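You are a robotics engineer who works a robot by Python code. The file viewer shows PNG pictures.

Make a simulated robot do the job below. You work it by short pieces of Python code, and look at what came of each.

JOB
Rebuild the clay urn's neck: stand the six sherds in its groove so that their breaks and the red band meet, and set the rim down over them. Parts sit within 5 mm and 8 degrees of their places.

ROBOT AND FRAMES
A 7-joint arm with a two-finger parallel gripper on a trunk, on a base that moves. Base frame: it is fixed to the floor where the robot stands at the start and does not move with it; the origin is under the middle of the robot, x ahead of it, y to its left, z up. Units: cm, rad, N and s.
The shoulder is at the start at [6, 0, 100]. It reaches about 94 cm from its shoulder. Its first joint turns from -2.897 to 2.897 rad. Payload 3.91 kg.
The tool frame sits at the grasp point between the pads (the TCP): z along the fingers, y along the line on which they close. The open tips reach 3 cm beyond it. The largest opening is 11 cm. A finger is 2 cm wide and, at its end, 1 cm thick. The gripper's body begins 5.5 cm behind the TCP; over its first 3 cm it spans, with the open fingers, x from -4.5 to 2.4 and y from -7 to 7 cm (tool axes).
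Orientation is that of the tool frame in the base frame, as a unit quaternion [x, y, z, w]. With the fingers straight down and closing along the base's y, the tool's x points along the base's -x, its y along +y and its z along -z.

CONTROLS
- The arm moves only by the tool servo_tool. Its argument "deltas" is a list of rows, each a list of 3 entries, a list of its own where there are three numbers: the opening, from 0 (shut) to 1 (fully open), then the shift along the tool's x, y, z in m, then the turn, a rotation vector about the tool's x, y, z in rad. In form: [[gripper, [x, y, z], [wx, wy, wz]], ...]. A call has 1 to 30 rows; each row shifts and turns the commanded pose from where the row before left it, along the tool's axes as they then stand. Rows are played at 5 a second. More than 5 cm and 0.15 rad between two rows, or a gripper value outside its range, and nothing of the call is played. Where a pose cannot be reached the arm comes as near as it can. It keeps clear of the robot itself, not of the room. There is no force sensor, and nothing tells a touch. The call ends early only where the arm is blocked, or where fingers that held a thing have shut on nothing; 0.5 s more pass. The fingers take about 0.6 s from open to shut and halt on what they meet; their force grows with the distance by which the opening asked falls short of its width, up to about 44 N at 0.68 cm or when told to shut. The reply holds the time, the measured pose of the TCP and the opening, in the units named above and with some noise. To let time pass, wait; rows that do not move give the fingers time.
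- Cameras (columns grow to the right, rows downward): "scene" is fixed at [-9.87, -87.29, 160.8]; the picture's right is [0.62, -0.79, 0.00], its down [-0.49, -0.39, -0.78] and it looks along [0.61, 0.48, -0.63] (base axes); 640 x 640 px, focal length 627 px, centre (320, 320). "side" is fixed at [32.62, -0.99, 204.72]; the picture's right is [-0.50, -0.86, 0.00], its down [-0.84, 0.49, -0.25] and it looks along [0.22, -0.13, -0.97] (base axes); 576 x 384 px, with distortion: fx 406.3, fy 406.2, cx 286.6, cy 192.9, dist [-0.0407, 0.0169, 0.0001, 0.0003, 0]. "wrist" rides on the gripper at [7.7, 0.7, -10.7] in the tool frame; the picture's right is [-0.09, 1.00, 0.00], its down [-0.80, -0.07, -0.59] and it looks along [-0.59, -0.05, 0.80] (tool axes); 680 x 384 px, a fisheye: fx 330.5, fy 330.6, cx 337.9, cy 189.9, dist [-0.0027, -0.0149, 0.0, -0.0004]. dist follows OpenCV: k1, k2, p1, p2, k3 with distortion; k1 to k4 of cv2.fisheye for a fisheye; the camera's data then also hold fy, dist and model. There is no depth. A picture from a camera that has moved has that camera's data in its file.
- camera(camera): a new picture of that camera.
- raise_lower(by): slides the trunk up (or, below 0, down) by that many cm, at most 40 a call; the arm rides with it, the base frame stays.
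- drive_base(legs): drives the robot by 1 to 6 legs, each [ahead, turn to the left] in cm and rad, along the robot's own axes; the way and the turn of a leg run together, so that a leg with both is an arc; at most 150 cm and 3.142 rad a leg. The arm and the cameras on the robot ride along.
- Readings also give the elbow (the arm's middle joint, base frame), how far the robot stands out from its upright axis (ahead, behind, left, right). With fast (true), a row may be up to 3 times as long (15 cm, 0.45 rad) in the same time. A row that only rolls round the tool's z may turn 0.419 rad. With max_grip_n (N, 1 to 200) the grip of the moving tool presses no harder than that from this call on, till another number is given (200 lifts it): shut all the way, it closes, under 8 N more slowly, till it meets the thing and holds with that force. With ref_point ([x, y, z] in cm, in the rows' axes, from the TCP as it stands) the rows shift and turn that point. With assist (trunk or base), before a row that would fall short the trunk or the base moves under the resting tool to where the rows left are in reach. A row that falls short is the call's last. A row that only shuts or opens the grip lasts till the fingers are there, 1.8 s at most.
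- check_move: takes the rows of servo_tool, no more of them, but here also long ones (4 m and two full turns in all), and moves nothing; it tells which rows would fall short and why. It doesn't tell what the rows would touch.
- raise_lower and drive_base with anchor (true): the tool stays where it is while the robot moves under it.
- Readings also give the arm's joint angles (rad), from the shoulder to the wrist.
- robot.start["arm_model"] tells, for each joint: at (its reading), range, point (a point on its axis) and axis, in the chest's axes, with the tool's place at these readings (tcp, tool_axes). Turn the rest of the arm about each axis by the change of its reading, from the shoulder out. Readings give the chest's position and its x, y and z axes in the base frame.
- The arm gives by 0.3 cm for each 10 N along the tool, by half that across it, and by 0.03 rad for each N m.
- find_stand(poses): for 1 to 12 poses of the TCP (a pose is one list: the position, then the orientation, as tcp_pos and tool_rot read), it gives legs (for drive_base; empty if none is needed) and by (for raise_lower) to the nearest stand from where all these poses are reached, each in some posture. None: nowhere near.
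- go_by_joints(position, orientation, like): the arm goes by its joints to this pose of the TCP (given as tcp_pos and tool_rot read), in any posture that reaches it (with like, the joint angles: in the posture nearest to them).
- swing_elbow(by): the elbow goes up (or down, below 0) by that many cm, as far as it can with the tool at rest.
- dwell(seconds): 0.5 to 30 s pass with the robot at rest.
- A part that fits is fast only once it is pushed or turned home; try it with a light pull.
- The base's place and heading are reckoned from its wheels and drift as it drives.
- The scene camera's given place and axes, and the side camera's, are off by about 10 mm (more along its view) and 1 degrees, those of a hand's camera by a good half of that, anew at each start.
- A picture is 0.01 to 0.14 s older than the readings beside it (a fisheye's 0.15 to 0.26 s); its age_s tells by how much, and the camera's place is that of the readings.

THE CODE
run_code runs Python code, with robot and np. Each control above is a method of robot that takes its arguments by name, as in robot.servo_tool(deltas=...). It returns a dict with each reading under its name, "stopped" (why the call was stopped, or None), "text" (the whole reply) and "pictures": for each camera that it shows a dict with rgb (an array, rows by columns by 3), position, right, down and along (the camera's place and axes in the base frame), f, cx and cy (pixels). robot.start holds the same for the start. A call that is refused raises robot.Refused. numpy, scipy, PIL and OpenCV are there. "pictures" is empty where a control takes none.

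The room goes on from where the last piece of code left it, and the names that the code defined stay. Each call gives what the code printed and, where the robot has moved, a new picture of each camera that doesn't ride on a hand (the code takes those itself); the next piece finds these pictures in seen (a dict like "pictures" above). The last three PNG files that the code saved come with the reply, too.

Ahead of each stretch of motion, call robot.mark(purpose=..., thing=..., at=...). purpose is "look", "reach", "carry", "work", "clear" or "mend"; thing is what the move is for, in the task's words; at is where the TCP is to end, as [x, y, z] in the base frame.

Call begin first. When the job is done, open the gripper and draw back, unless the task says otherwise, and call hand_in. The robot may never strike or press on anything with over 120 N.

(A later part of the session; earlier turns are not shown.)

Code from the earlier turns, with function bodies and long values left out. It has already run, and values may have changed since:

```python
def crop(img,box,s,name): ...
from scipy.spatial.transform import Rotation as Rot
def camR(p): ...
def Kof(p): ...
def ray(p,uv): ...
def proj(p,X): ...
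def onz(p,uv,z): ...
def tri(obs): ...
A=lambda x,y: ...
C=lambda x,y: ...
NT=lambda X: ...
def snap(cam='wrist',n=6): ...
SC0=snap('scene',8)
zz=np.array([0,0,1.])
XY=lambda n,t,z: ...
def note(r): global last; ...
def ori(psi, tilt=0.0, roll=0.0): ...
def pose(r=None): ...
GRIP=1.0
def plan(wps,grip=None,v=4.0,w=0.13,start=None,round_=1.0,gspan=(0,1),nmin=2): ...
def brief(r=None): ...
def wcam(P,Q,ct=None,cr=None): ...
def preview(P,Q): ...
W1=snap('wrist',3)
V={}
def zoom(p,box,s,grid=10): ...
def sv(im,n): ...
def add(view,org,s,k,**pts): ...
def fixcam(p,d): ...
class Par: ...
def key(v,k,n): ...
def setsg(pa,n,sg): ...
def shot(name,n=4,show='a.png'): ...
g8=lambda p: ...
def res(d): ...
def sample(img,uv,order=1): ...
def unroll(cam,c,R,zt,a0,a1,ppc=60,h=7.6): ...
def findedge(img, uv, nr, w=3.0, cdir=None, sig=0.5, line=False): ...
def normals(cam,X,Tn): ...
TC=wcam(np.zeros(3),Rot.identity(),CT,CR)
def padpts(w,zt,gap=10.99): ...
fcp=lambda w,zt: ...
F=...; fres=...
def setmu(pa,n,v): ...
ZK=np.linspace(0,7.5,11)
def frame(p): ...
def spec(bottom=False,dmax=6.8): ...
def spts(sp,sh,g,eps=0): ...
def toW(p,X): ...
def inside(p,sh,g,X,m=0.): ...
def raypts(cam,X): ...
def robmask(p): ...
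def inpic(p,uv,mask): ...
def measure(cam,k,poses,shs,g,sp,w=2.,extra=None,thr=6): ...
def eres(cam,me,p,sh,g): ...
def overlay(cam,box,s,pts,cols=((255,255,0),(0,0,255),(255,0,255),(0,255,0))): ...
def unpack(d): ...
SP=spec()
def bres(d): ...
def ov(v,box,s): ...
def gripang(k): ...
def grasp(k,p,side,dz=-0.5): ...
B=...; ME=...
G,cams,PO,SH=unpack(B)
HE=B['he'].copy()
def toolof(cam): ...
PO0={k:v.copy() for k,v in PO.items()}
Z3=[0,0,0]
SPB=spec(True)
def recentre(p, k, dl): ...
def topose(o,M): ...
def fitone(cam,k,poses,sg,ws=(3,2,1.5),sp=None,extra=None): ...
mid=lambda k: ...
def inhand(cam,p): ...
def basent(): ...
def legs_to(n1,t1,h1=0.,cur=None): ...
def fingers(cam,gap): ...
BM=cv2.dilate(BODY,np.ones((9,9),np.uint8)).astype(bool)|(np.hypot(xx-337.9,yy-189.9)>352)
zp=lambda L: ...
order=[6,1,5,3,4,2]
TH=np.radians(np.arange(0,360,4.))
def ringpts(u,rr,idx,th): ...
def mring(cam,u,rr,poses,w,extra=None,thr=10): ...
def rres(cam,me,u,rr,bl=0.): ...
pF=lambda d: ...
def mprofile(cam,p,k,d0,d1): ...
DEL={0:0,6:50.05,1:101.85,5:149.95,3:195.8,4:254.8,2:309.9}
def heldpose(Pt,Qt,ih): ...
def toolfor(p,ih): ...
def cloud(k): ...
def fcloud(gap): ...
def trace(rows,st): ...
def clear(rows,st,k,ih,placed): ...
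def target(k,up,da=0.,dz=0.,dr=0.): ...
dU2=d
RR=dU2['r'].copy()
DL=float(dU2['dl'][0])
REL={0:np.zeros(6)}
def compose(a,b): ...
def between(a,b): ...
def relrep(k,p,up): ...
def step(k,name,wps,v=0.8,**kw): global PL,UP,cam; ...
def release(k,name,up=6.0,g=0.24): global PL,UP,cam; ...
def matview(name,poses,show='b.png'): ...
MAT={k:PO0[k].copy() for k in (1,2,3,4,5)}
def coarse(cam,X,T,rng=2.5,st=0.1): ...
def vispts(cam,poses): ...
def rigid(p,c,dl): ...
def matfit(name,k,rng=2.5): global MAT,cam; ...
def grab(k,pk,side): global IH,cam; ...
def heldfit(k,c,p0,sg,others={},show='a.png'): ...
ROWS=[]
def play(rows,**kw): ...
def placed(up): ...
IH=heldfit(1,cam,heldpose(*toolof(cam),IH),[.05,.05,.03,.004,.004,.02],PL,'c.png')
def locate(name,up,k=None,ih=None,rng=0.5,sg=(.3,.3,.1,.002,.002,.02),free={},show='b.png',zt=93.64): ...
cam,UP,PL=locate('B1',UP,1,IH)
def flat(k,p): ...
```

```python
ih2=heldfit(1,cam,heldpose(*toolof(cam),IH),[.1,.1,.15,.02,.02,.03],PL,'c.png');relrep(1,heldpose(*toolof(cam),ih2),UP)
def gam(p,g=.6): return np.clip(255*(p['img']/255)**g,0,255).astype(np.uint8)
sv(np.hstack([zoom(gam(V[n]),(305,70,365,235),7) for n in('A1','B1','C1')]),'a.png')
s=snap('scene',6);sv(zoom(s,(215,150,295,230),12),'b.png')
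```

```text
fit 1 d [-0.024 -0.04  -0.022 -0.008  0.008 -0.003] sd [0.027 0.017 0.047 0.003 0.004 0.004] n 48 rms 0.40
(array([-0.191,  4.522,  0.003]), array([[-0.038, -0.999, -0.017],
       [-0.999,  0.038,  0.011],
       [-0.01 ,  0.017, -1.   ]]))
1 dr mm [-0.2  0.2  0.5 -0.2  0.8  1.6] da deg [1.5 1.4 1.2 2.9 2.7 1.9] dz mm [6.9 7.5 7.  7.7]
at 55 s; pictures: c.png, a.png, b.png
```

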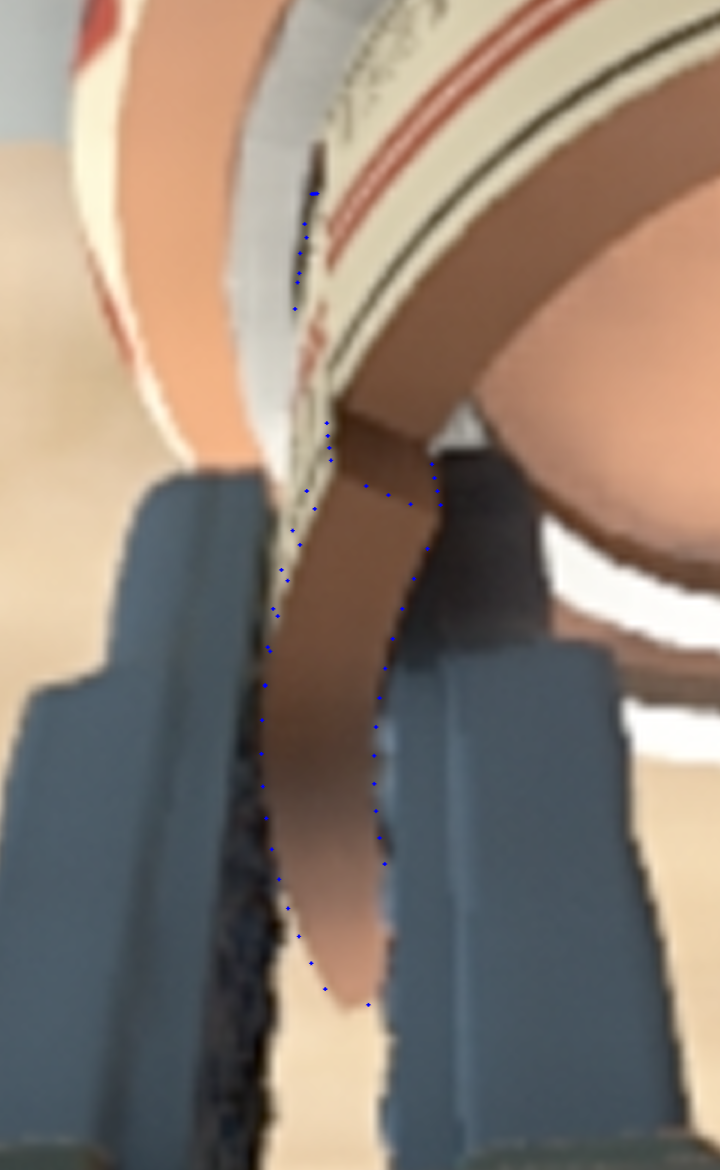

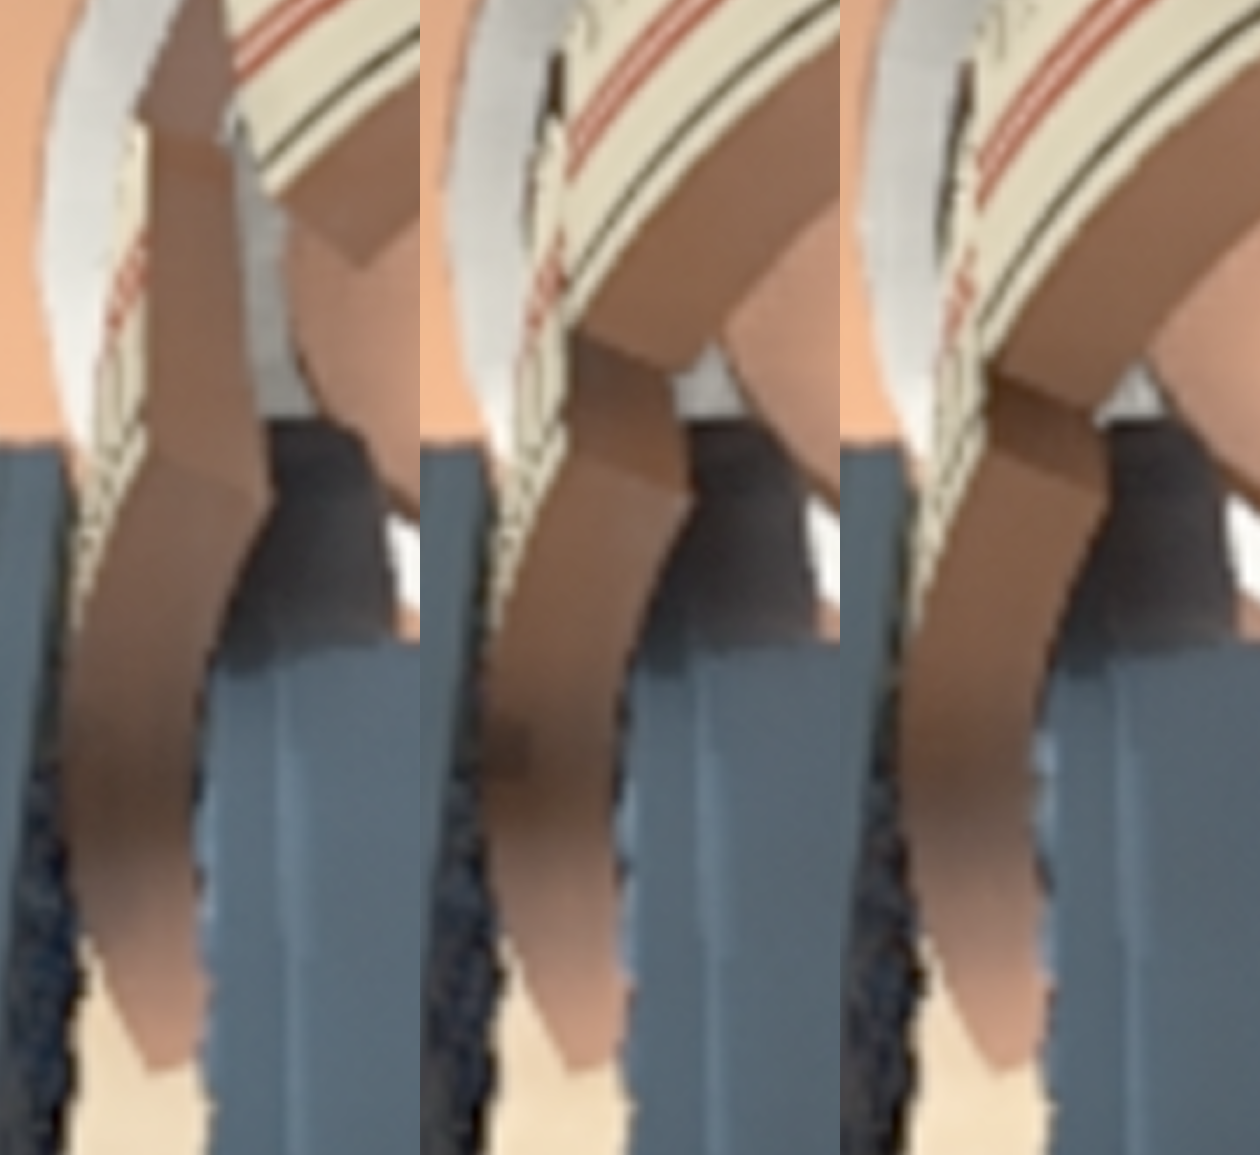

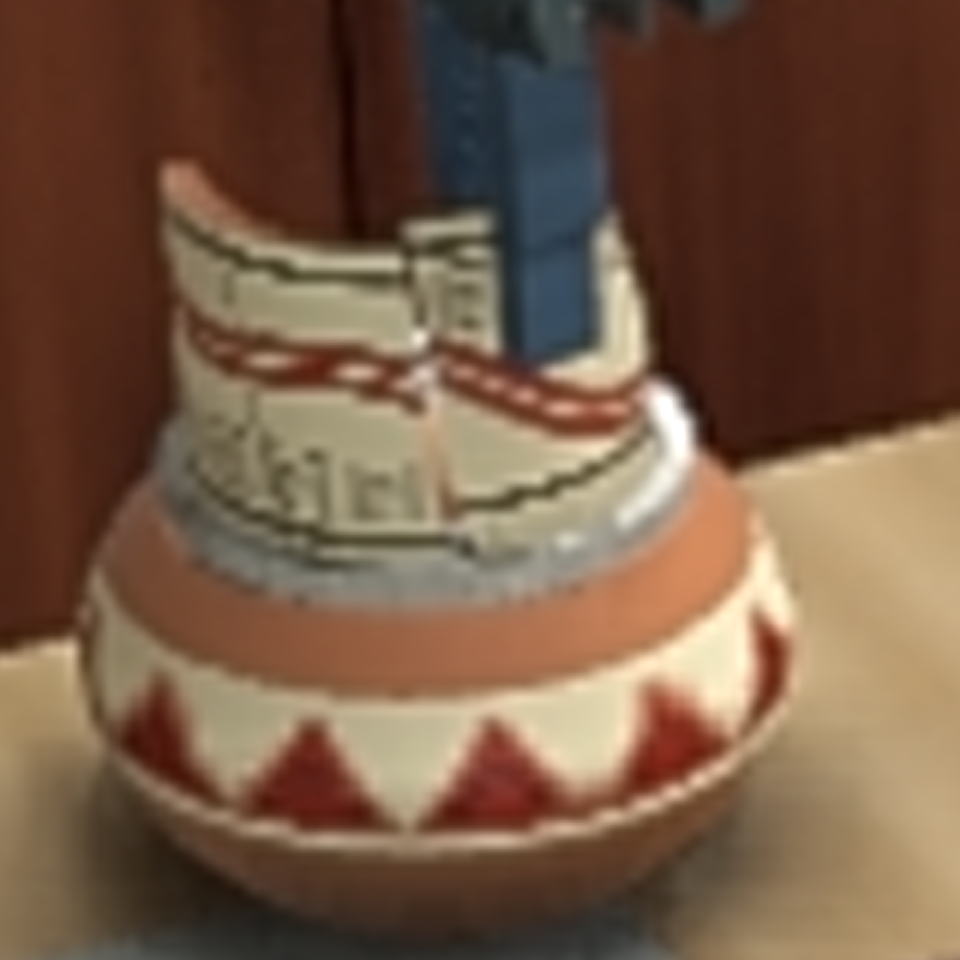

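```python
ZK11=ZK.copy();SH11={k:v.copy() for k,v in SH.items()}
def lin(p):
    if 'lin' not in p: p['lin']=255*(p['img']/255)**2.2
    return p['lin']
_fe=findedge;_LC={}
def findedge(img,uv,nr,w=3.0,cdir=None,sig=0.5,line=False):
    off,m,c0,c1=_fe(img,uv,nr,w,cdir,sig,line)
    if line or len(uv)==0: return off,m,c0,c1
    if id(img) not in _LC: _LC[id(img)]=(img,255*(img/255)**2.2)
    o2,m2,_,_=_fe(_LC[id(img)][1],uv+off[:,None]*nr,nr,0.8,cdir,sig)
    return off+np.where(m2>0,o2,0),np.where(m2>0,m,0),c0,c1
def kn(g): return np.linspace(0,g['H'],5)
def spts(sp,sh,g,eps=0):
    u=sp[:,0]+eps*(sp[:,4]==0)*.25;rho=sp[:,1]+eps*(sp[:,4]==1);d=sp[:,2]+np.array([0,g['kt'],g['kb'],g['H']])[sp[:,3].astype(int)]+eps*(sp[:,4]==2)
    a=np.interp(d,kn(g),sh[0]);b=np.interp(d,kn(g),sh[1]);th=a+u*(b-a);r=g['Ri']+rho*(g['Ro']-g['Ri'])
    return np.c_[r*np.cos(th),r*np.sin(th),-d]
G['H']=7.45;ZK=kn(G)
for k in SH:
    s=np.array([np.interp(ZK,ZK11,e) for e in SH11[k]]);SH[k]=s
SPF=spec(True);SPF=SPF[~((SPF[:,3]==3)&(SPF[:,4]==0))]
SPF=np.vstack([SPF]+[[(u,rho,0,kk,1,0) for u in(0,1) for rho in(.22,.4,.6,.78) for kk in(0,3)]])
def holder(p,k):
    o,M=frame(p)
    def f(X):
        Y=(X-o)@M;r=np.hypot(Y[...,0],Y[...,1]);return (Y[...,2]<-6.7)&(np.abs(r-4.6)>0.4)&(np.abs(r-4.6)<1.05)&(np.abs(np.arctan2(Y[...,1],Y[...,0])-SH[k][:,-1].mean())<.65)
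    return f
V['G1']['mask']=robmask(V['G1'])
pc=Par();pc.add('he',HE,1e-5);pc.add('sc',B['sc'],[1.5,1.5,2,.02,.02,.02],mu=0)
for v in('L1','L2','L3'): pc.add(v,B[v],[.3]*3+[.03]*3,mu=0)
for v in('L4','G6'): pc.add(v,B[v],[.08]*3+[.002]*3,mu=0)
pc.add('G1',np.r_[camR(V['G1']).T@np.array([-.2,-.93,0]),0,0,0],[.3]*3+[.005]*3)
VIEWS=['L1','L2','L3','L4','G6','G1']
pc.add('g',B['g']);pc.add('H',7.45,.3);pc.add('zt',B['zt'])
for k in range(1,7): pc.add(('p',k),np.r_[PO0[k][:3],0,0,PO0[k][5]],[9,9,9,.001,.001,1e-4]);pc.add(('s',k),SH[k].ravel(),1)
def unpack(d):
    g=dict(zip(('Ro','Ri','kt','kb'),d['g']),H=d['H'][0])
    cams={v:fixcam(fixcam(V[v],d['he']),d[v]) for v in VIEWS};cams['sc']=fixcam(SC0,d['sc'])
    return g,cams,{k:d[('p',k)] for k in range(1,7)},{k:d[('s',k)].reshape(2,-1) for k in range(1,7)}
def bres(d):
    g,cams,po,sh=unpack(d);r=[]
    for v,me in ME: r.append(eres(cams[v],me,po[me['k']],sh[me['k']],g)/0.4)
    for k in sh: r+= [(po[k][2]-d['zt'])/0.01]
    for a,b in zip(order[:-1],order[1:]): r.append(np.diff(sh[a][1]-sh[b][0])/.003)
    return np.concatenate(r)
B2=pc.d(np.array(pc.x))
for w in (3,2,1.5,1.2):
    g,cams,po,sh=unpack(B2);ZK=kn(g);ME=[(v,measure(cams[v],k,po,sh,g,SPF,w if v!='sc' else 1.2,holder(po[k],k))) for v in cams for k in po if (v,k)!=('G1',6)]
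    B2=pc.solve(bres,loss='cauchy',ftol=1e-4);e=bres(B2);print(len(e),np.median(np.abs(e))*.4*1.48)
for n in ['sc','g','H','zt','L4','G6','G1']: print(n,B2[n],pc.sd[n])
g,cams,po,sh=unpack(B2)
for k in order: print(k,np.degrees(sh[k]).round(1).tolist(),po[k]-PO0[k])
def ov2(v,box,s):
    return overlay(cams[v],box,s,[np.vstack([m['all'] for vv,m in ME if vv==v])],[(0,0,255)])
sv(np.hstack([ov2('G1',(305,45,365,155),9),ov2('G6',(305,58,365,168),9)]),'a.png');sv(ov2('L1',(95,25,395,180),5),'b.png')
```

```text
3820 0.21607191669591577
3780 0.2037348032042216
3755 0.19951587364629134
3727 0.19603586965969655
sc [-0.142  0.251  0.787  0.002  0.011  0.003] [0.14  0.126 0.444 0.001 0.001 0.001]
g [5.004 4.303 0.536 6.377] [0.033 0.03  0.004 0.034]
H [7.622] [0.044]
zt [86.684] [0.09]
L4 [-0.067 -0.009 -0.005  0.    -0.002 -0.002] [0.055 0.059 0.058 0.001 0.001 0.001]
G6 [ 0.004 -0.079 -0.04   0.001  0.001  0.001] [0.074 0.055 0.055 0.001 0.001 0.001]
G1 [ 0.357  0.68   0.509 -0.    -0.     0.002] [0.075 0.076 0.072 0.001 0.001 0.001]
6 [[-33.0, -26.1, -23.8, -16.1, -14.1], [17.9, 19.8, 21.0, 21.9, 28.8]] [ 0.04  -0.043 -0.038  0.003  0.002  0.   ]
1 [[-32.8, -30.8, -29.6, -28.6, -21.7], [17.0, 26.1, 34.0, 36.1, 37.0]] [ 0.02  -0.014 -0.053  0.002  0.     0.   ]
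5 [[-30.0, -20.9, -13.0, -10.9, -10.0], [13.0, 13.7, 15.2, 23.0, 13.5]] [ 0.046 -0.026 -0.05   0.003  0.001  0.   ]
3 [[-31.7, -30.9, -29.5, -21.6, -19.7], [32.9, 30.1, 27.8, 21.1, 18.1]] [ 0.013 -0.019 -0.038  0.001  0.001 -0.   ]
4 [[-24.7, -27.6, -29.9, -36.6, -39.5], [36.1, 34.9, 28.1, 25.2, 18.5]] [ 0.042 -0.013 -0.054  0.     0.002 -0.   ]
2 [[-17.7, -19.0, -25.7, -26.9, -33.6], [32.8, 25.9, 18.0, 16.0, 9.9]] [ 0.012 -0.004 -0.043 -0.    -0.     0.   ]
at 55 s; pictures: a.png, b.png
```

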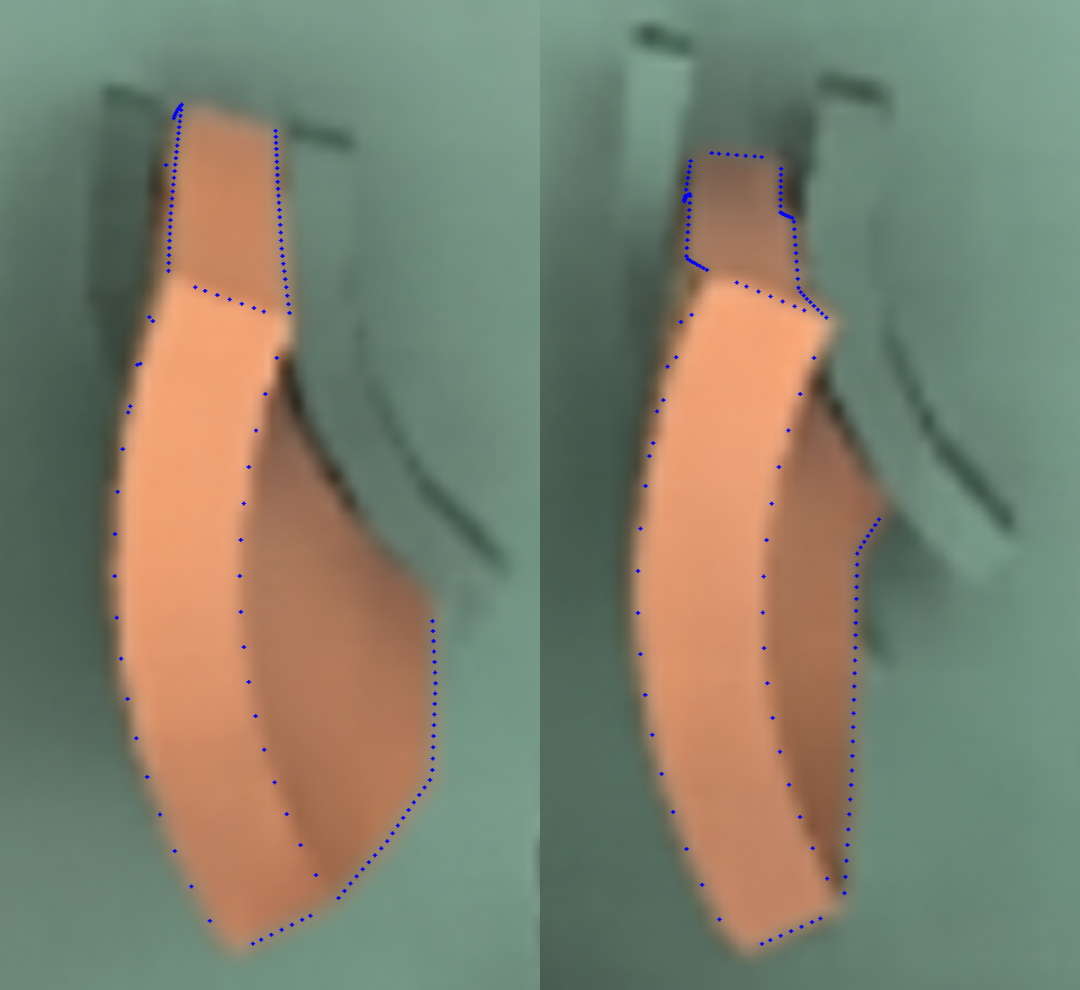

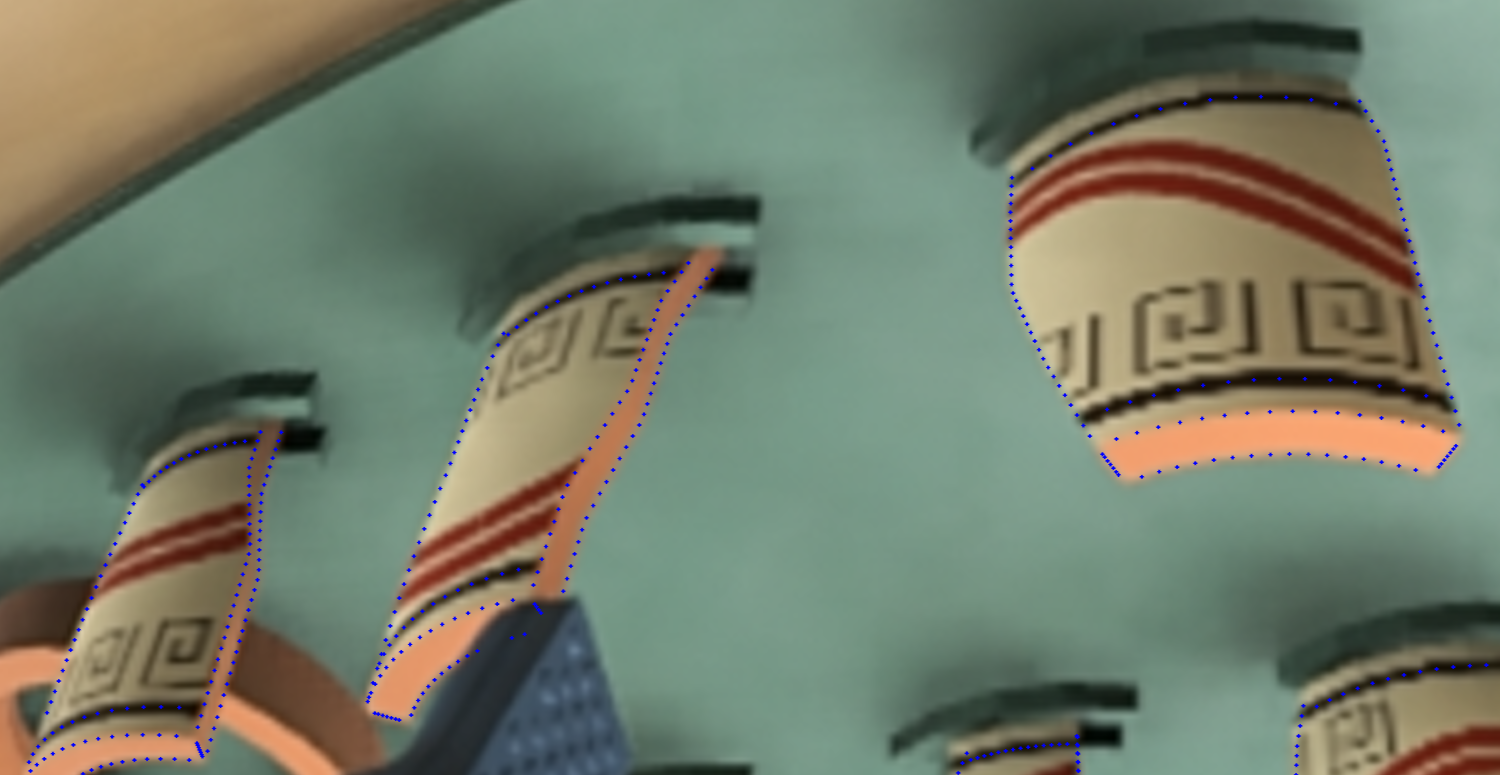

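```python
G=dict(Ro=5.0,Ri=4.3,kt=0.535,kb=6.372,H=7.6);ZK=kn(G)
for k in sh: SH[k]=sh[k].copy()
SH[5][1][-1]=SH[5][1][-2]+SH[3][0][-1]-SH[3][0][-2]
PO1={k:np.r_[po[k][:3],0,0,po[k][5]] for k in po}
SH[0]=np.array([SH[2][1]+np.radians(DEL[2]-360+1.3),SH[6][0]+np.radians(DEL[6]-1.3)])
SP=np.vstack([spec()]+[[(u,rho,0,0,1,0) for u in(0,1) for rho in(.22,.4,.6,.78)]])
names=['U1','U2','U3','R6','A1'];cU={v:fixcam(V[v],HE) for v in names}
for v in cU: cU[v]['mask']=BM
IH6=(np.array([-0.131,4.58,-0.331]),np.array([[-0.037,-0.999,-0.005],[-0.999,0.037,0],[0,0.005,-1.]]))
q=Par();q.add('u',dU2['u']);q.add('r',RR+.03);q.add('dl',DL);q.add('s',SH[0].ravel(),.02)
for v in cU:
    q.add(v,np.zeros(6) if v!='A1' else np.r_[camR(cU[v]).T@np.array([-.2,0,-.14]),0,0,0],[.08]*3+[.002]*3,mu=0);q.add('bl'+v,0.,0.3)
d=q.d(np.array(q.x))
for w in (4,2.5,1.5,1.2):
    SH[0]=d['s'].reshape(2,-1);ms={}
    for v in cU:
        cc=fixcam(cU[v],d[v]);ps={0:pF(d),6:heldpose(*toolof(cc),IH6) if v[0]=='U' else compose(pF(d),REL[6])};fx=fingers(cc,V[v]['r']['finger_gap'])
        if v=='A1': ps[1]=heldpose(*toolof(cc),IH)
        ms[v]=(mring(cc,d['u'],d['r'],ps,w,fx),measure(cc,0,ps,SH,G,SP,w,fx,thr=4))
    def f(d):
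        s=d['s'].reshape(2,-1);r=[np.diff(s[0]-SH[2][1])/.005,np.diff(s[1]-SH[6][0])/.005]
        for v in cU:
            cc=fixcam(cU[v],d[v]);r+=[rres(cc,ms[v][0],d['u'],d['r'],d['bl'+v])/.5,eres(cc,ms[v][1],pF(d),s,G)/.5]
        return np.concatenate(r)
    d=q.solve(f,loss='cauchy')
for k in ['u','r','dl']+['bl'+v for v in names]+names: print(k,d[k],q.sd[k])
print(np.median(np.abs(f(d)))*.74);dU3=d;SH[0]=d['s'].reshape(2,-1);RR=d['r'].copy();DL=float(d['dl'][0])
ring=[0]+order+[0]
for a,b in zip(ring[:-1],ring[1:]): print(a,b,'gap deg',((np.degrees(SH[b][0]-SH[a][1])+DEL[b]-DEL[a]+180)%360-180).round(1))
SPH=SPF[(SPF[:,5]==0)]
for nm,k,ih in(('H6',6,IH6),('U1',6,IH6),('H1',1,IH),('A1',1,IH)):
    cc=fixcam(V[nm],HE);cc['mask']=BM
    ph,me=fitone(cc,k,{k:heldpose(*toolof(cc),ih)},[.1,.1,.08,.01,.01,.02],ws=(3,2,1.5),sp=SPH,extra=fingers(cc,.75));i2=inhand(cc,ph)
    print(nm,'origin',i2[0],'yaw',i2[1][1,1].round(3),'zaxis',i2[1][:,2],'foot centre',i2[0]-7.6*i2[1][:,2],'world tilt',ph[3:5]);V[nm]['ih']=i2
```

```text
u [95.998 16.925 86.866] [0.038 0.038 0.04 ]
r [3.562 4.172 5.038 5.68 ] [0.005 0.005 0.005 0.005]
dl [6.803] [0.016]
blU1 [0.022] [0.041]
blU2 [-0.172] [0.054]
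blU3 [-0.103] [0.054]
blR6 [0.] [0.049]
blA1 [-0.228] [0.062]
U1 [ 0.037 -0.007 -0.005 -0.001 -0.001  0.001] [0.041 0.041 0.04  0.001 0.001 0.002]
U2 [ 0.085  0.075  0.002 -0.001  0.     0.   ] [0.037 0.037 0.037 0.001 0.001 0.001]
U3 [ 0.033  0.025 -0.002 -0.002 -0.002  0.   ] [0.037 0.038 0.037 0.001 0.001 0.001]
R6 [ 0.003 -0.014 -0.079 -0.002  0.002  0.   ] [0.039 0.039 0.038 0.001 0.001 0.001]
A1 [-0.058 -0.19   0.    -0.001  0.    -0.002] [0.043 0.039 0.038 0.001 0.001 0.002]
0.2434395097241272
0 6 gap deg [1.3 1.2 1.1 1.4 1.5]
6 1 gap deg [1.1 1.1 1.2 1.3 1.3]
1 5 gap deg [1.1 1.1 1.1 1.1 1.1]
5 3 gap deg [1.1 1.2 1.2 1.2 1.2]
3 4 gap deg [1.4 1.3 1.3 1.3 1.4]
4 2 gap deg [1.2 1.2 1.2 3.  3. ]
2 0 gap deg [1.1 1.  0.9 1.  5.3]
fit 6 d [-0.045 -0.045 -0.065 -0.003  0.001  0.004] sd [0.013 0.016 0.04  0.002 0.001 0.003] n 105 rms 0.27
H6 origin [-0.165  4.561 -0.268] yaw 0.041 zaxis [-0.002 -0.    -1.   ] foot centre [-0.149  4.563  7.332] world tilt [-0.002 -0.   ]
fit 6 d [-0.004  0.028  0.072  0.002 -0.005  0.011] sd [0.005 0.019 0.036 0.002 0.001 0.003] n 98 rms 0.37
U1 origin [-0.053  4.569 -0.425] yaw 0.048 zaxis [-0.005 -0.005 -1.   ] foot centre [-0.013  4.606  7.175] world tilt [ 0.011 -0.004]
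fit 1 d [ 0.007 -0.038 -0.032 -0.006 -0.    -0.   ] sd [0.011 0.013 0.031 0.002 0.001 0.003] n 102 rms 0.27
H1 origin [-0.189  4.554 -0.052] yaw 0.041 zaxis [-0.006 -0.003 -1.   ] foot centre [-0.142  4.574  7.548] world tilt [ 0.001 -0.006]
fit 1 d [ 0.045  0.039 -0.052  0.003 -0.006  0.003] sd [0.018 0.007 0.032 0.002 0.003 0.003] n 95 rms 0.38
A1 origin [-0.184  4.571 -0.031] yaw 0.044 zaxis [-0.005 -0.002 -1.   ] foot centre [-0.144  4.589  7.569] world tilt [ 0.001 -0.003]
at 55 s; pictures: none, as the robot has not moved
```

```python
import copy
pj=copy.deepcopy(pc)
setsg(pj,'he',[.4,.4,.5,.008,.008,.008]);pj.add('pad',F['pad'],[.03,.03],mu=[1,3]);pj.add('dc',np.zeros(6),[.05]*3+[.002]*3)
for n in q.i: pj.add('U_'+n,dU3[n],np.array(q.sg)[q.i[n]],mu=np.array(q.mu)[q.i[n]])
X,T=padpts(*F['pad']);uv,nr=normals(fixcam(TC,HE),X,T);off,m,_,_=findedge(W1['img'],uv,nr,2);FE=(uv+off[:,None]*nr,nr,m>8)
def fj(d):
    u={n:d['U_'+n] for n in q.i};g=unpack(d)[0];s=u['s'].reshape(2,-1)
    r=[bres(d),fres(dict(he=d['he']+d['dc'],pad=d['pad'])),np.diff(s[0]-SH[2][1])/.005,np.diff(s[1]-SH[6][0])/.005]
    for v in cU:
        cc=fixcam(fixcam(V[v],d['he']),u[v]);r+=[rres(cc,ms[v][0],u['u'],u['r'],u['bl'+v])/.5,eres(cc,ms[v][1],pF(u),s,g)/.5]
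    return np.concatenate(r)
J=pj.solve(fj,loss='cauchy',ftol=1e-5)
print('HE',HE)
for n in('he','dc','g','H','zt','U_u','U_r','U_dl'): print(n,np.round(J[n],4).tolist(),pj.sd[n])
IH=(0.5*(V['H1']['ih'][0]+V['A1']['ih'][0]),Rot.from_matrix([V['H1']['ih'][1],V['A1']['ih'][1]]).mean().as_matrix())
locate('B1',UP,1,IH,show=None)
cam,UP,PL=locate('C1',UP,1,IH,show=None)
R_=REL.pop(6);locate('U3',UP,6,V['H6']['ih'],show=None);locate('U5',UP,6,V['H6']['ih'],show=None);REL[6]=R_
```

```text
HE [ 0.477 -0.123  0.47   0.001  0.002  0.006]
he [0.4578, -0.1881, 0.4361, -0.0004, 0.0029, 0.0047] [0.043 0.052 0.052 0.001 0.002 0.002]
dc [-0.0182, 0.0339, 0.0255, -0.0009, 0.0013, 0.0009] [0.038 0.044 0.046 0.002 0.002 0.002]
g [4.9816, 4.28, 0.5361, 6.3814] [0.024 0.021 0.004 0.029]
H [7.6261] [0.039]
zt [86.6523] [0.101]
U_u [95.9332, 16.9908, 86.9038] [0.062 0.053 0.114]
U_r [3.5544, 4.162, 5.0274, 5.666] [0.017 0.019 0.023 0.026]
U_dl [6.7668] [0.039]
coarse [ 5.36  0.05 -0.1 ] next [2.87 0.45 0.5 ]
B1 urn [96.023 16.812 93.605  0.     0.002  2.684] moved [ 0.036 -0.114  0.073  0.001 -0.001  0.003] sd [0.005 0.008 0.01  0.001 0.001 0.002] n 192 [89, 115] rms 0.20
6 dr mm [0.2 0.3 0.3 0.3 0.4 0.4] da deg [0.9 0.7 0.6 0.9 0.8 0.6] dz mm [0.3 0.3 0.3 0.3]
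held 1 dr mm [-0.9 -0.6 -0.2 -0.9 -0.2  0.6] da deg [3.  3.4 3.7 3.9 4.3 4.1] dz mm [7.8 8.1 7.8 8.1]
coarse [ 5.47 -0.   -0.  ] next [ 2.73 -0.25 -0.5 ]
C1 urn [96.025 16.918 93.532  0.001  0.002  2.682] moved [ 0.038 -0.007  0.     0.001 -0.001  0.001] sd [0.005 0.008 0.009 0.001 0.001 0.002] n 186 [95, 116] rms 0.23
6 dr mm [0.2 0.3 0.4 0.3 0.4 0.4] da deg [0.8 0.6 0.4 0.8 0.6 0.5] dz mm [0.3 0.3 0.3 0.3]
held 1 dr mm [-0.3 -0.1  0.  -1.5 -0.3  0.9] da deg [0.9 1.  1.1 3.1 3.6 3.4] dz mm [6.6 7.6 6.8 8.1]
coarse [ 5.89 -0.05  0.05] next [ 3.   0.5 -0.4]
U3 urn [95.982 16.972 93.65   0.002 -0.001  2.689] moved [-0.043  0.054  0.118  0.001 -0.003  0.007] sd [0.006 0.008 0.009 0.001 0.001 0.002] n 235 [138] rms 0.20
held 6 dr mm [ 0.4 -0.3 -0.9 -0.4 -0.6 -0.8] da deg [0.4 0.4 0.7 1.2 1.5 1.8] dz mm [8.2 8.6 8.4 8.7]
coarse [ 5.69 -0.05  0.05] next [ 3.02  0.5  -0.45]
U5 urn [96.016 16.96  93.582  0.002  0.002  2.689] moved [-0.009  0.042  0.05   0.    -0.001  0.006] sd [0.006 0.008 0.009 0.001 0.001 0.002] n 236 [136] rms 0.23
held 6 dr mm [0.8 0.9 0.8 0.6 0.8 0.9] da deg [ 0.7  0.2 -0.2  1.1  0.8  0.4] dz mm [-0.3 -0.  -0.2  0.1]
at 55 s; pictures: none, as the robot has not moved
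```

```python
DR=-0.045
cB,uB,_=locate('B1',UP,1,IH,show=None)
fr=trace(ROWS[-1][0],toolof(cB))[-1][:2];relrep(1,heldpose(*fr,IH),uB)
tg=toolfor(target(1,uB,3,1.05,DR),IH)
robot.mark(purpose='mend',thing='sherd',at=tg[0].tolist())
play(plan([tg],start=fr,v=0.6));shot('D1',show=None);brief()
cam,UP,PL=locate('D1',UP,1,IH,show=None)
```

```text
coarse [ 5.46 -0.   -0.1 ] next [2.83 0.4  0.5 ]
B1 urn [96.023 16.812 93.605  0.     0.002  2.684] moved [-0.002 -0.107  0.073 -0.001 -0.001  0.002] sd [0.005 0.008 0.01  0.001 0.001 0.002] n 192 [89, 115] rms 0.20
6 dr mm [0.2 0.3 0.3 0.3 0.4 0.4] da deg [0.9 0.7 0.6 0.9 0.8 0.6] dz mm [0.3 0.3 0.3 0.3]
held 1 dr mm [-0.9 -0.6 -0.2 -0.9 -0.2  0.6] da deg [3.  3.4 3.7 3.9 4.3 4.1] dz mm [7.8 8.1 7.8 8.1]
1 dr mm [-0.1 -0.2 -0.3 -0.6 -0.4 -0.2] da deg [-0.   0.1  0.2  0.6  0.9  1.1] dz mm [-0.9 -0.6 -0.8 -0.5]
t 56.7 P [94.77 12.55 94.56] nt [82.892 47.621 94.56 ] psi -0.247 zax [0.0097, -0.0032, -0.9999] gap 0.81 J [1.239, 1.124, -0.225, 0.981, 0.232, 1.049, -0.037] chest [ 16.293  26.867 115.88 ] None
coarse [ 5.35 -0.    0.1 ] next [ 2.94 -0.35 -0.5 ]
D1 urn [96.033 16.985 93.654  0.     0.001  2.684] moved [ 0.008  0.066  0.122 -0.001 -0.001  0.002] sd [0.006 0.008 0.01  0.001 0.001 0.002] n 191 [85, 115] rms 0.22
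6 dr mm [0.2 0.2 0.3 0.3 0.3 0.4] da deg [0.7 0.6 0.4 0.8 0.6 0.5] dz mm [0.3 0.3 0.3 0.3]
held 1 dr mm [0.4 0.3 0.1 0.1 0.2 0.2] da deg [2.5 2.3 2.2 2.8 2.7 2.6] dz mm [10.6 10.8 10.6 10.9]
at 57 s; pictures: scene, side
```

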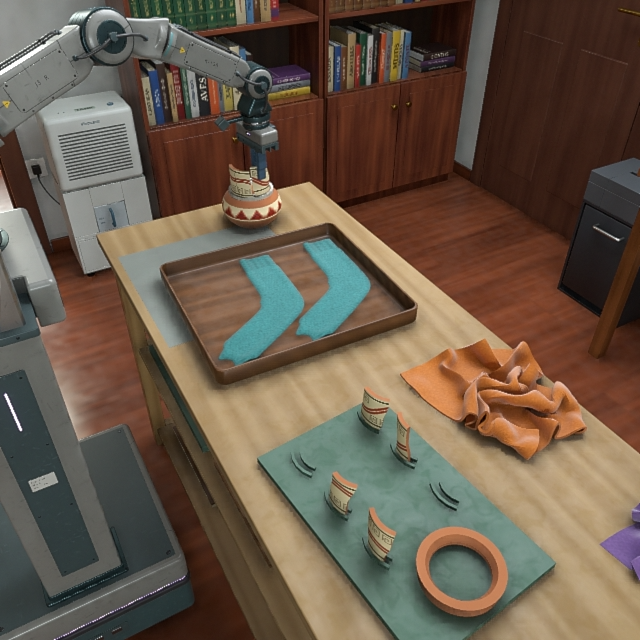

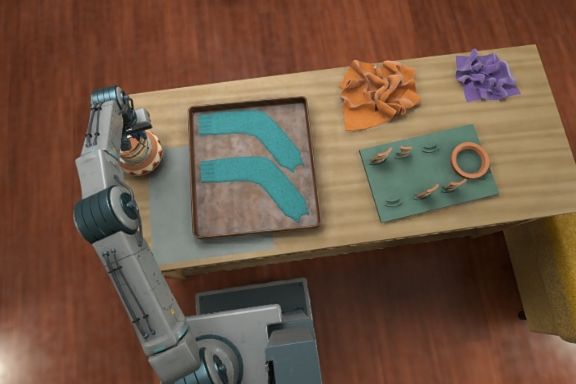

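```python
def direct(st,tg):
    rows=[];P,Q=st
    for P1,Q1 in tg: rows.append([GRIP,(Q.inv().apply(P1-P)/100).tolist(),(Q.inv()*Q1).as_rotvec().tolist()]);P,Q=P1,Q1
    return rows
def tgt(k,up,*w): return compose(up,target(k,np.zeros(6),*w))
def step(k,name,wps,v=None,**kw):
    global cam,UP,PL
    st=toolof(cam);tg=[toolfor(tgt(k,UP,*w),IH) for w in wps]
    rows=plan(tg,start=st,v=v) if v else direct(st,tg);print('clear',clear(rows,st,k,IH,PL).min(1))
    play(rows);shot(name,show=None);brief()
    cam,UP,PL=locate(name,UP,k,IH,**kw)
robot.mark(purpose='carry',thing='sherd',at=toolfor(target(1,UP),IH)[0].tolist())
step(1,'E1',[(2.4,1.0,DR),(2.3,0.85,DR),(2.2,0.45,DR)],show=None)
```

```text
clear [0.22 1.06]
t 58.3 P [94.77 12.63 94.02] nt [82.862 47.695 94.02 ] psi -0.249 zax [-0.0022, -0.0017, -1.0] gap 0.81 J [1.241, 1.141, -0.225, 0.96, 0.232, 1.063, -0.033] chest [ 16.293  26.867 115.88 ] None
coarse [ 5.32 -0.   -0.05] next [2.73 0.5  0.5 ]
E1 urn [95.991 16.904 93.737  0.002  0.001  2.684] moved [-0.042 -0.08   0.083  0.001 -0.     0.   ] sd [0.005 0.008 0.01  0.001 0.001 0.002] n 182 [84, 114] rms 0.24
6 dr mm [0.2 0.3 0.3 0.2 0.3 0.4] da deg [0.7 0.5 0.4 0.7 0.6 0.5] dz mm [0.3 0.3 0.3 0.3]
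held 1 dr mm [-0.2 -0.3 -0.3 -0.  -0.4 -0.6] da deg [2.4 2.5 2.6 1.8 1.9 2.2] dz mm [4.6 4.3 4.6 4.2]
at 58 s; pictures: scene, side
```

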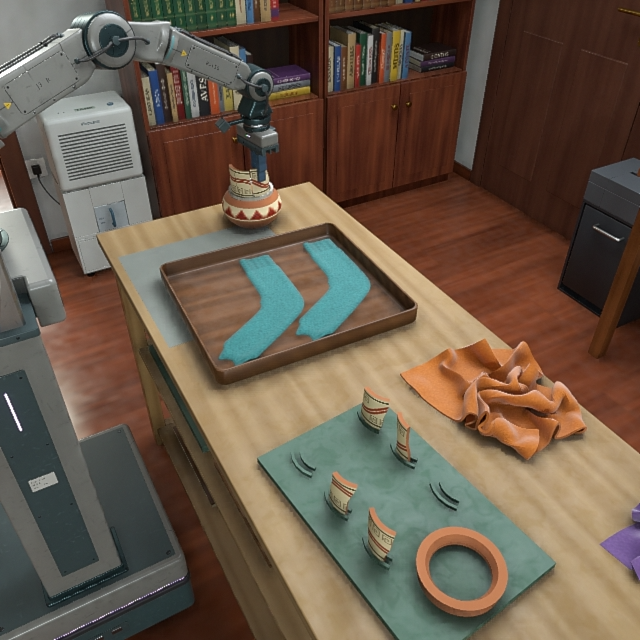

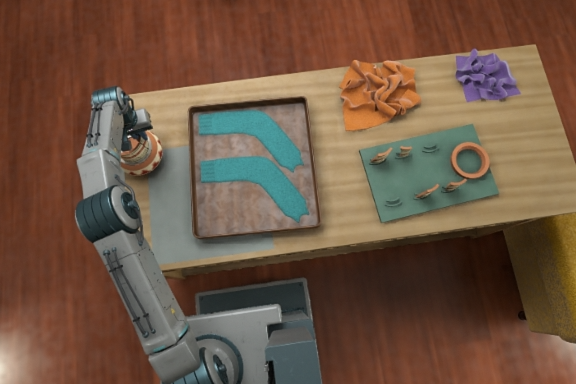

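```python
step(1,'F1',[(0.3,0.15,-.02),(-0.1,-0.03,-.02)])
```

```text
clear [0.05 0.89]
t 59.4 P [94.64 12.79 93.42] nt [82.681 47.794 93.42 ] psi -0.301 zax [0.0073, -0.0052, -1.0] gap 0.81 J [1.232, 1.134, -0.234, 0.993, 0.244, 1.03, 0.012] chest [ 16.293  26.867 115.88 ] None
coarse [ 5.12 -0.    0.1 ] next [ 2.67 -0.3  -0.5 ]
F1 urn [96.021 16.941 93.689  0.002  0.001  2.683] moved [ 0.03   0.037 -0.047  0.     0.    -0.001] sd [0.006 0.008 0.01  0.001 0.001 0.002] n 179 [84, 107] rms 0.26
6 dr mm [0.5 0.5 0.3 0.5 0.4 0.3] da deg [ 0.4  0.1 -0.1  0.4  0.2  0. ] dz mm [0.3 0.4 0.3 0.4]
held 1 dr mm [-0.6 -0.8 -0.9 -0.9 -0.9 -0.6] da deg [-1.1 -0.7 -0.2 -0.6  0.   0.5] dz mm [-0.2  0.  -0.1  0.1]
at 59 s; pictures: scene, side, b.png
```

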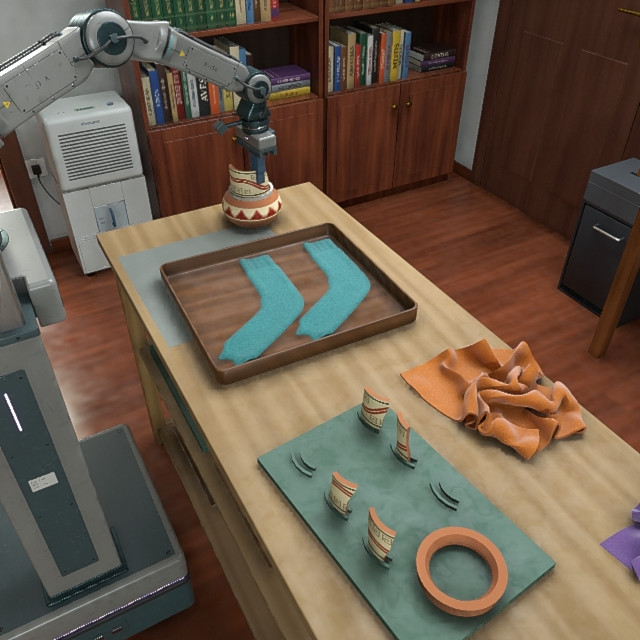

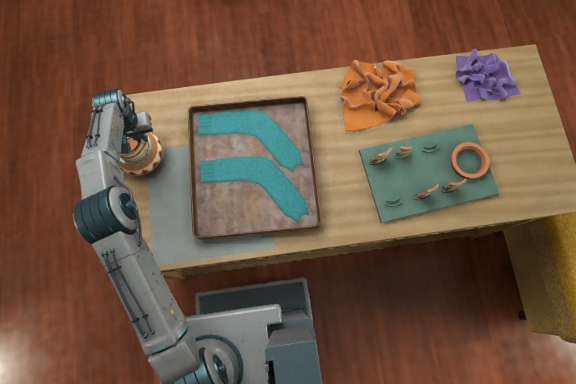

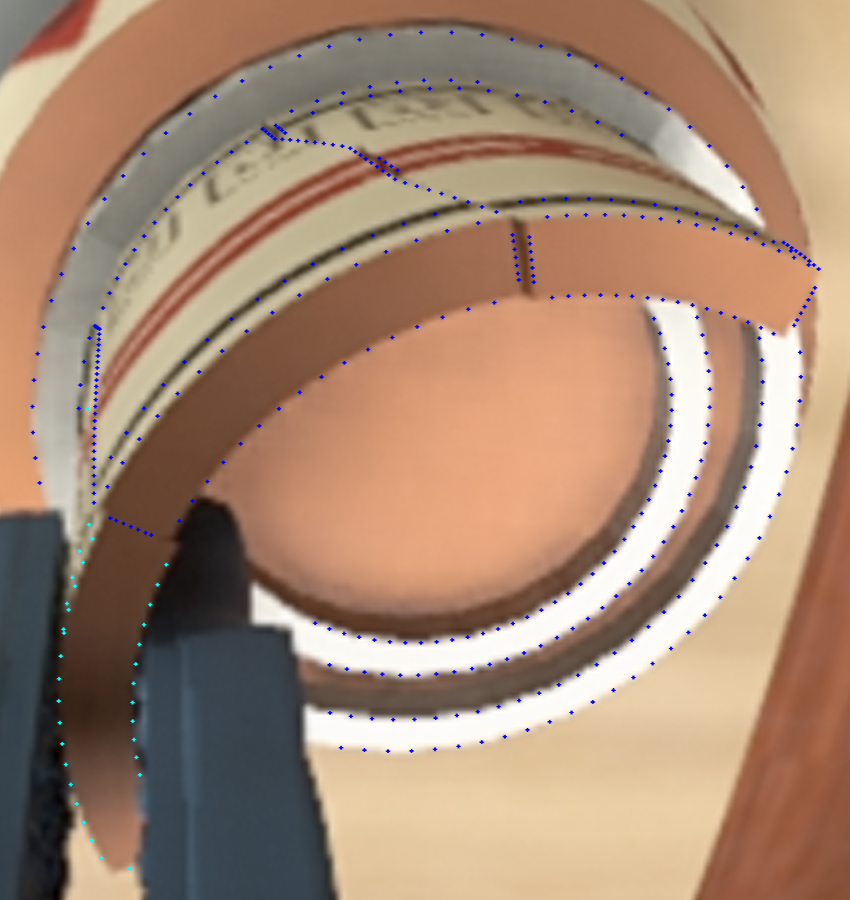

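```python
def release(k,name,up=6.0,g=0.24):
    global cam,UP,PL
    for j in REL:
        if j: REL[j]=flat(j,between(UP,PL[j]))
    st=toolof(cam);REL[k]=flat(k,between(UP,heldpose(*st,IH)))
    robot.mark(purpose='clear',thing='sherd',at=(st[0]+up*zz).tolist())
    rows=[[g,Z3,Z3]]+[[g]+r[1:] for r in plan([(st[0]+up*zz,st[1])],start=st,v=2.5)]
    play(rows);shot(name,show=None);brief()
    cam,UP,PL=locate(name,UP,free={k:.08})
    for j in REL:
        if j: REL[j]=flat(j,between(UP,PL[j]))
release(1,'R1')
print({k:NT(grasp(k,MAT[k],1)[0]) for k in MAT},basent())
for k in(5,3,4,2): print(k,NT(grasp(k,target(k,UP),1)[0]),np.degrees(UP[5]+gripang(k))+DEL[k])
```

```text
t 61.6 P [94.73 12.8  99.66] nt [82.76  47.837 99.66 ] psi -0.301 zax [0.0073, -0.0052, -1.0] gap 2.71 J [1.227, 1.051, -0.244, 0.981, 0.234, 1.126, 0.019] chest [ 16.293  26.867 115.88 ] None
coarse [ 5.88 -0.05 -0.  ] next [ 3.13 -0.5   0.2 ]
R1 urn [95.996 16.967 93.517  0.001  0.003  2.684] moved [-0.026  0.025 -0.173 -0.001  0.002  0.001] sd [0.006 0.009 0.014 0.001 0.001 0.002] n 216 [76, 109, 70] rms 0.27
6 dr mm [0.7 0.6 0.4 0.5 0.4 0.2] da deg [ 0.5  0.1 -0.1  0.3  0.1 -0.1] dz mm [0.2 0.2 0.2 0.2]
1 dr mm [-0.6 -0.7 -0.7 -0.3 -0.3 -0.3] da deg [-0.9 -0.6 -0.1 -0.5 -0.3 -0.2] dz mm [-0.1 -0.  -0.  -0. ]
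{2: array([[ 54.879, -36.555,  86.235]]), 3: array([[ 55.567, -45.132,  86.219]]), 4: array([[ 68.368, -24.962,  86.223]]), 5: array([[ 68.975, -32.472,  86.216]])} (np.float64(16.292857561269077), np.float64(26.866648330005685), np.float64(-0.011602643188299178))
5 [[86.159 49.613 93.017]] 303.79010814731726
3 [[86.853 53.055 93.017]] 348.746287497452
4 [[83.718 56.554 93.017]] 410.30119824224664
2 [[79.636 55.878 93.017]] 463.8588762058855
at 62 s; pictures: scene, side, b.png
```

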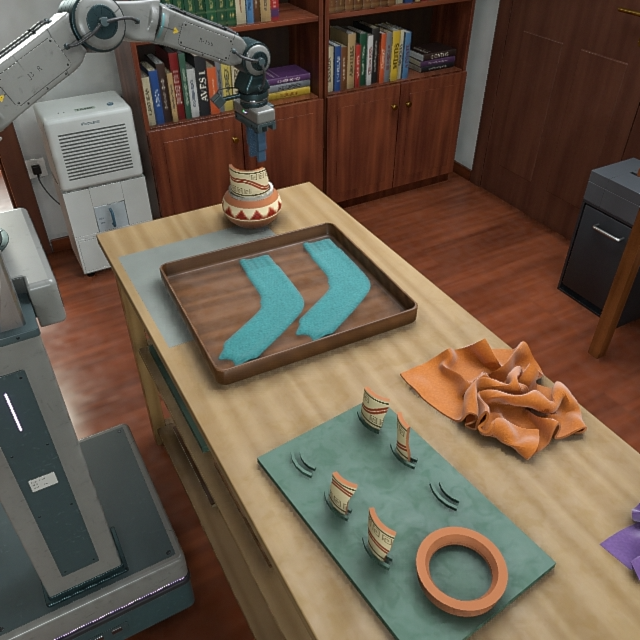

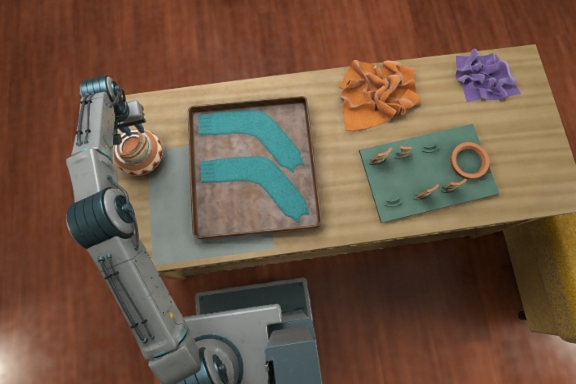

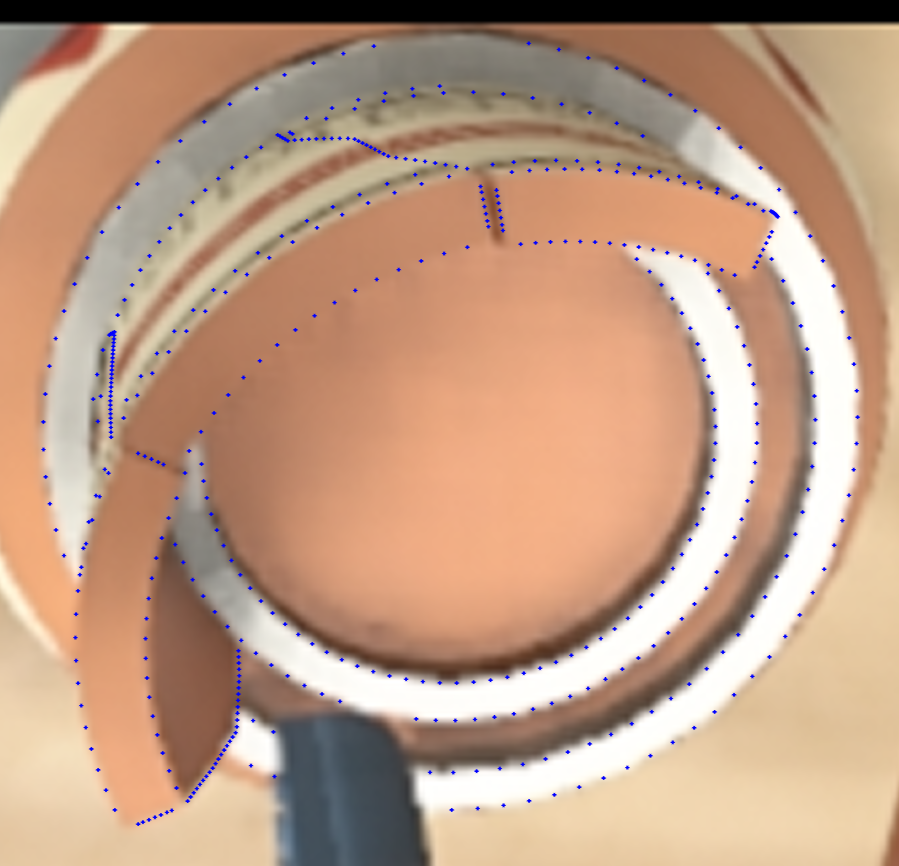

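```python
sv(zoom(seen['side'],(170,235,340,330),6),'c.png')
def topick(k,side,n1,t1):
    P,Q=grasp(k,MAT[k],side,-0.3)
    robot.mark(purpose='reach',thing='sherd',at=P.tolist())
    if t1 is not None:
        L=legs_to(n1,t1,-0.02);print(L);r=note(robot.drive_base(legs=L));print(basent(),r['stopped']);assert not r['stopped']
    st=pose();rows=plan([(P+5.8*zz,Q)],start=st,grip=0.33,v=4.6)
    c=robot.check_move(deltas=rows[:28]+([[.3,[0,0,.058],Z3]] if len(rows)<29 else []))['text'];print(len(rows),c);assert 'every' in c
    return rows
# bring the refined shapes' poses into the present frame
for k in MAT: MAT[k]=compose(MAT[k],between(PO0[k],PO1[k]));MAT[k][3:5]=0
rows=topick(5,1,16.3,4)
play(rows);shot('G5');brief()
pk,cen,dd=matfit('G5',5)
```

```text
[[-11.433851850366661, 0.028028621132214906], [-11.433851850366661, -0.03642597794391574]]
(np.float64(16.286328949879298), np.float64(3.3825418454652647), np.float64(-0.01724887405595754)) None
15 every row is in reach
t 68.0 P [ 51.6  -56.33  92.28] nt [ 69.135 -32.496  92.28 ] psi -2.007 zax [0.0012, 0.0055, -1.0] gap 3.59 J [1.97, 1.194, -0.562, 1.028, 0.602, 1.07, 0.653] chest [ 16.284   3.414 116.03 ] None
coarse [ 3.46  0.1  -0.4 ] next [ 1.41  0.6  -0.2 ]
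mat [ 0.04  -0.443 -0.041  0.002 -0.001 -0.003] [0.005 0.006 0.016 0.001 0.001 0.   ] [136, 38, 51, 116] rms 0.20
fit 5 d [-0.004 -0.    -0.005  0.001  0.     0.001] sd [0.006 0.008 0.018 0.001 0.001 0.003] n 116 rms 0.35
at 68 s; pictures: scene, side, c.png, a.png, b.png
```

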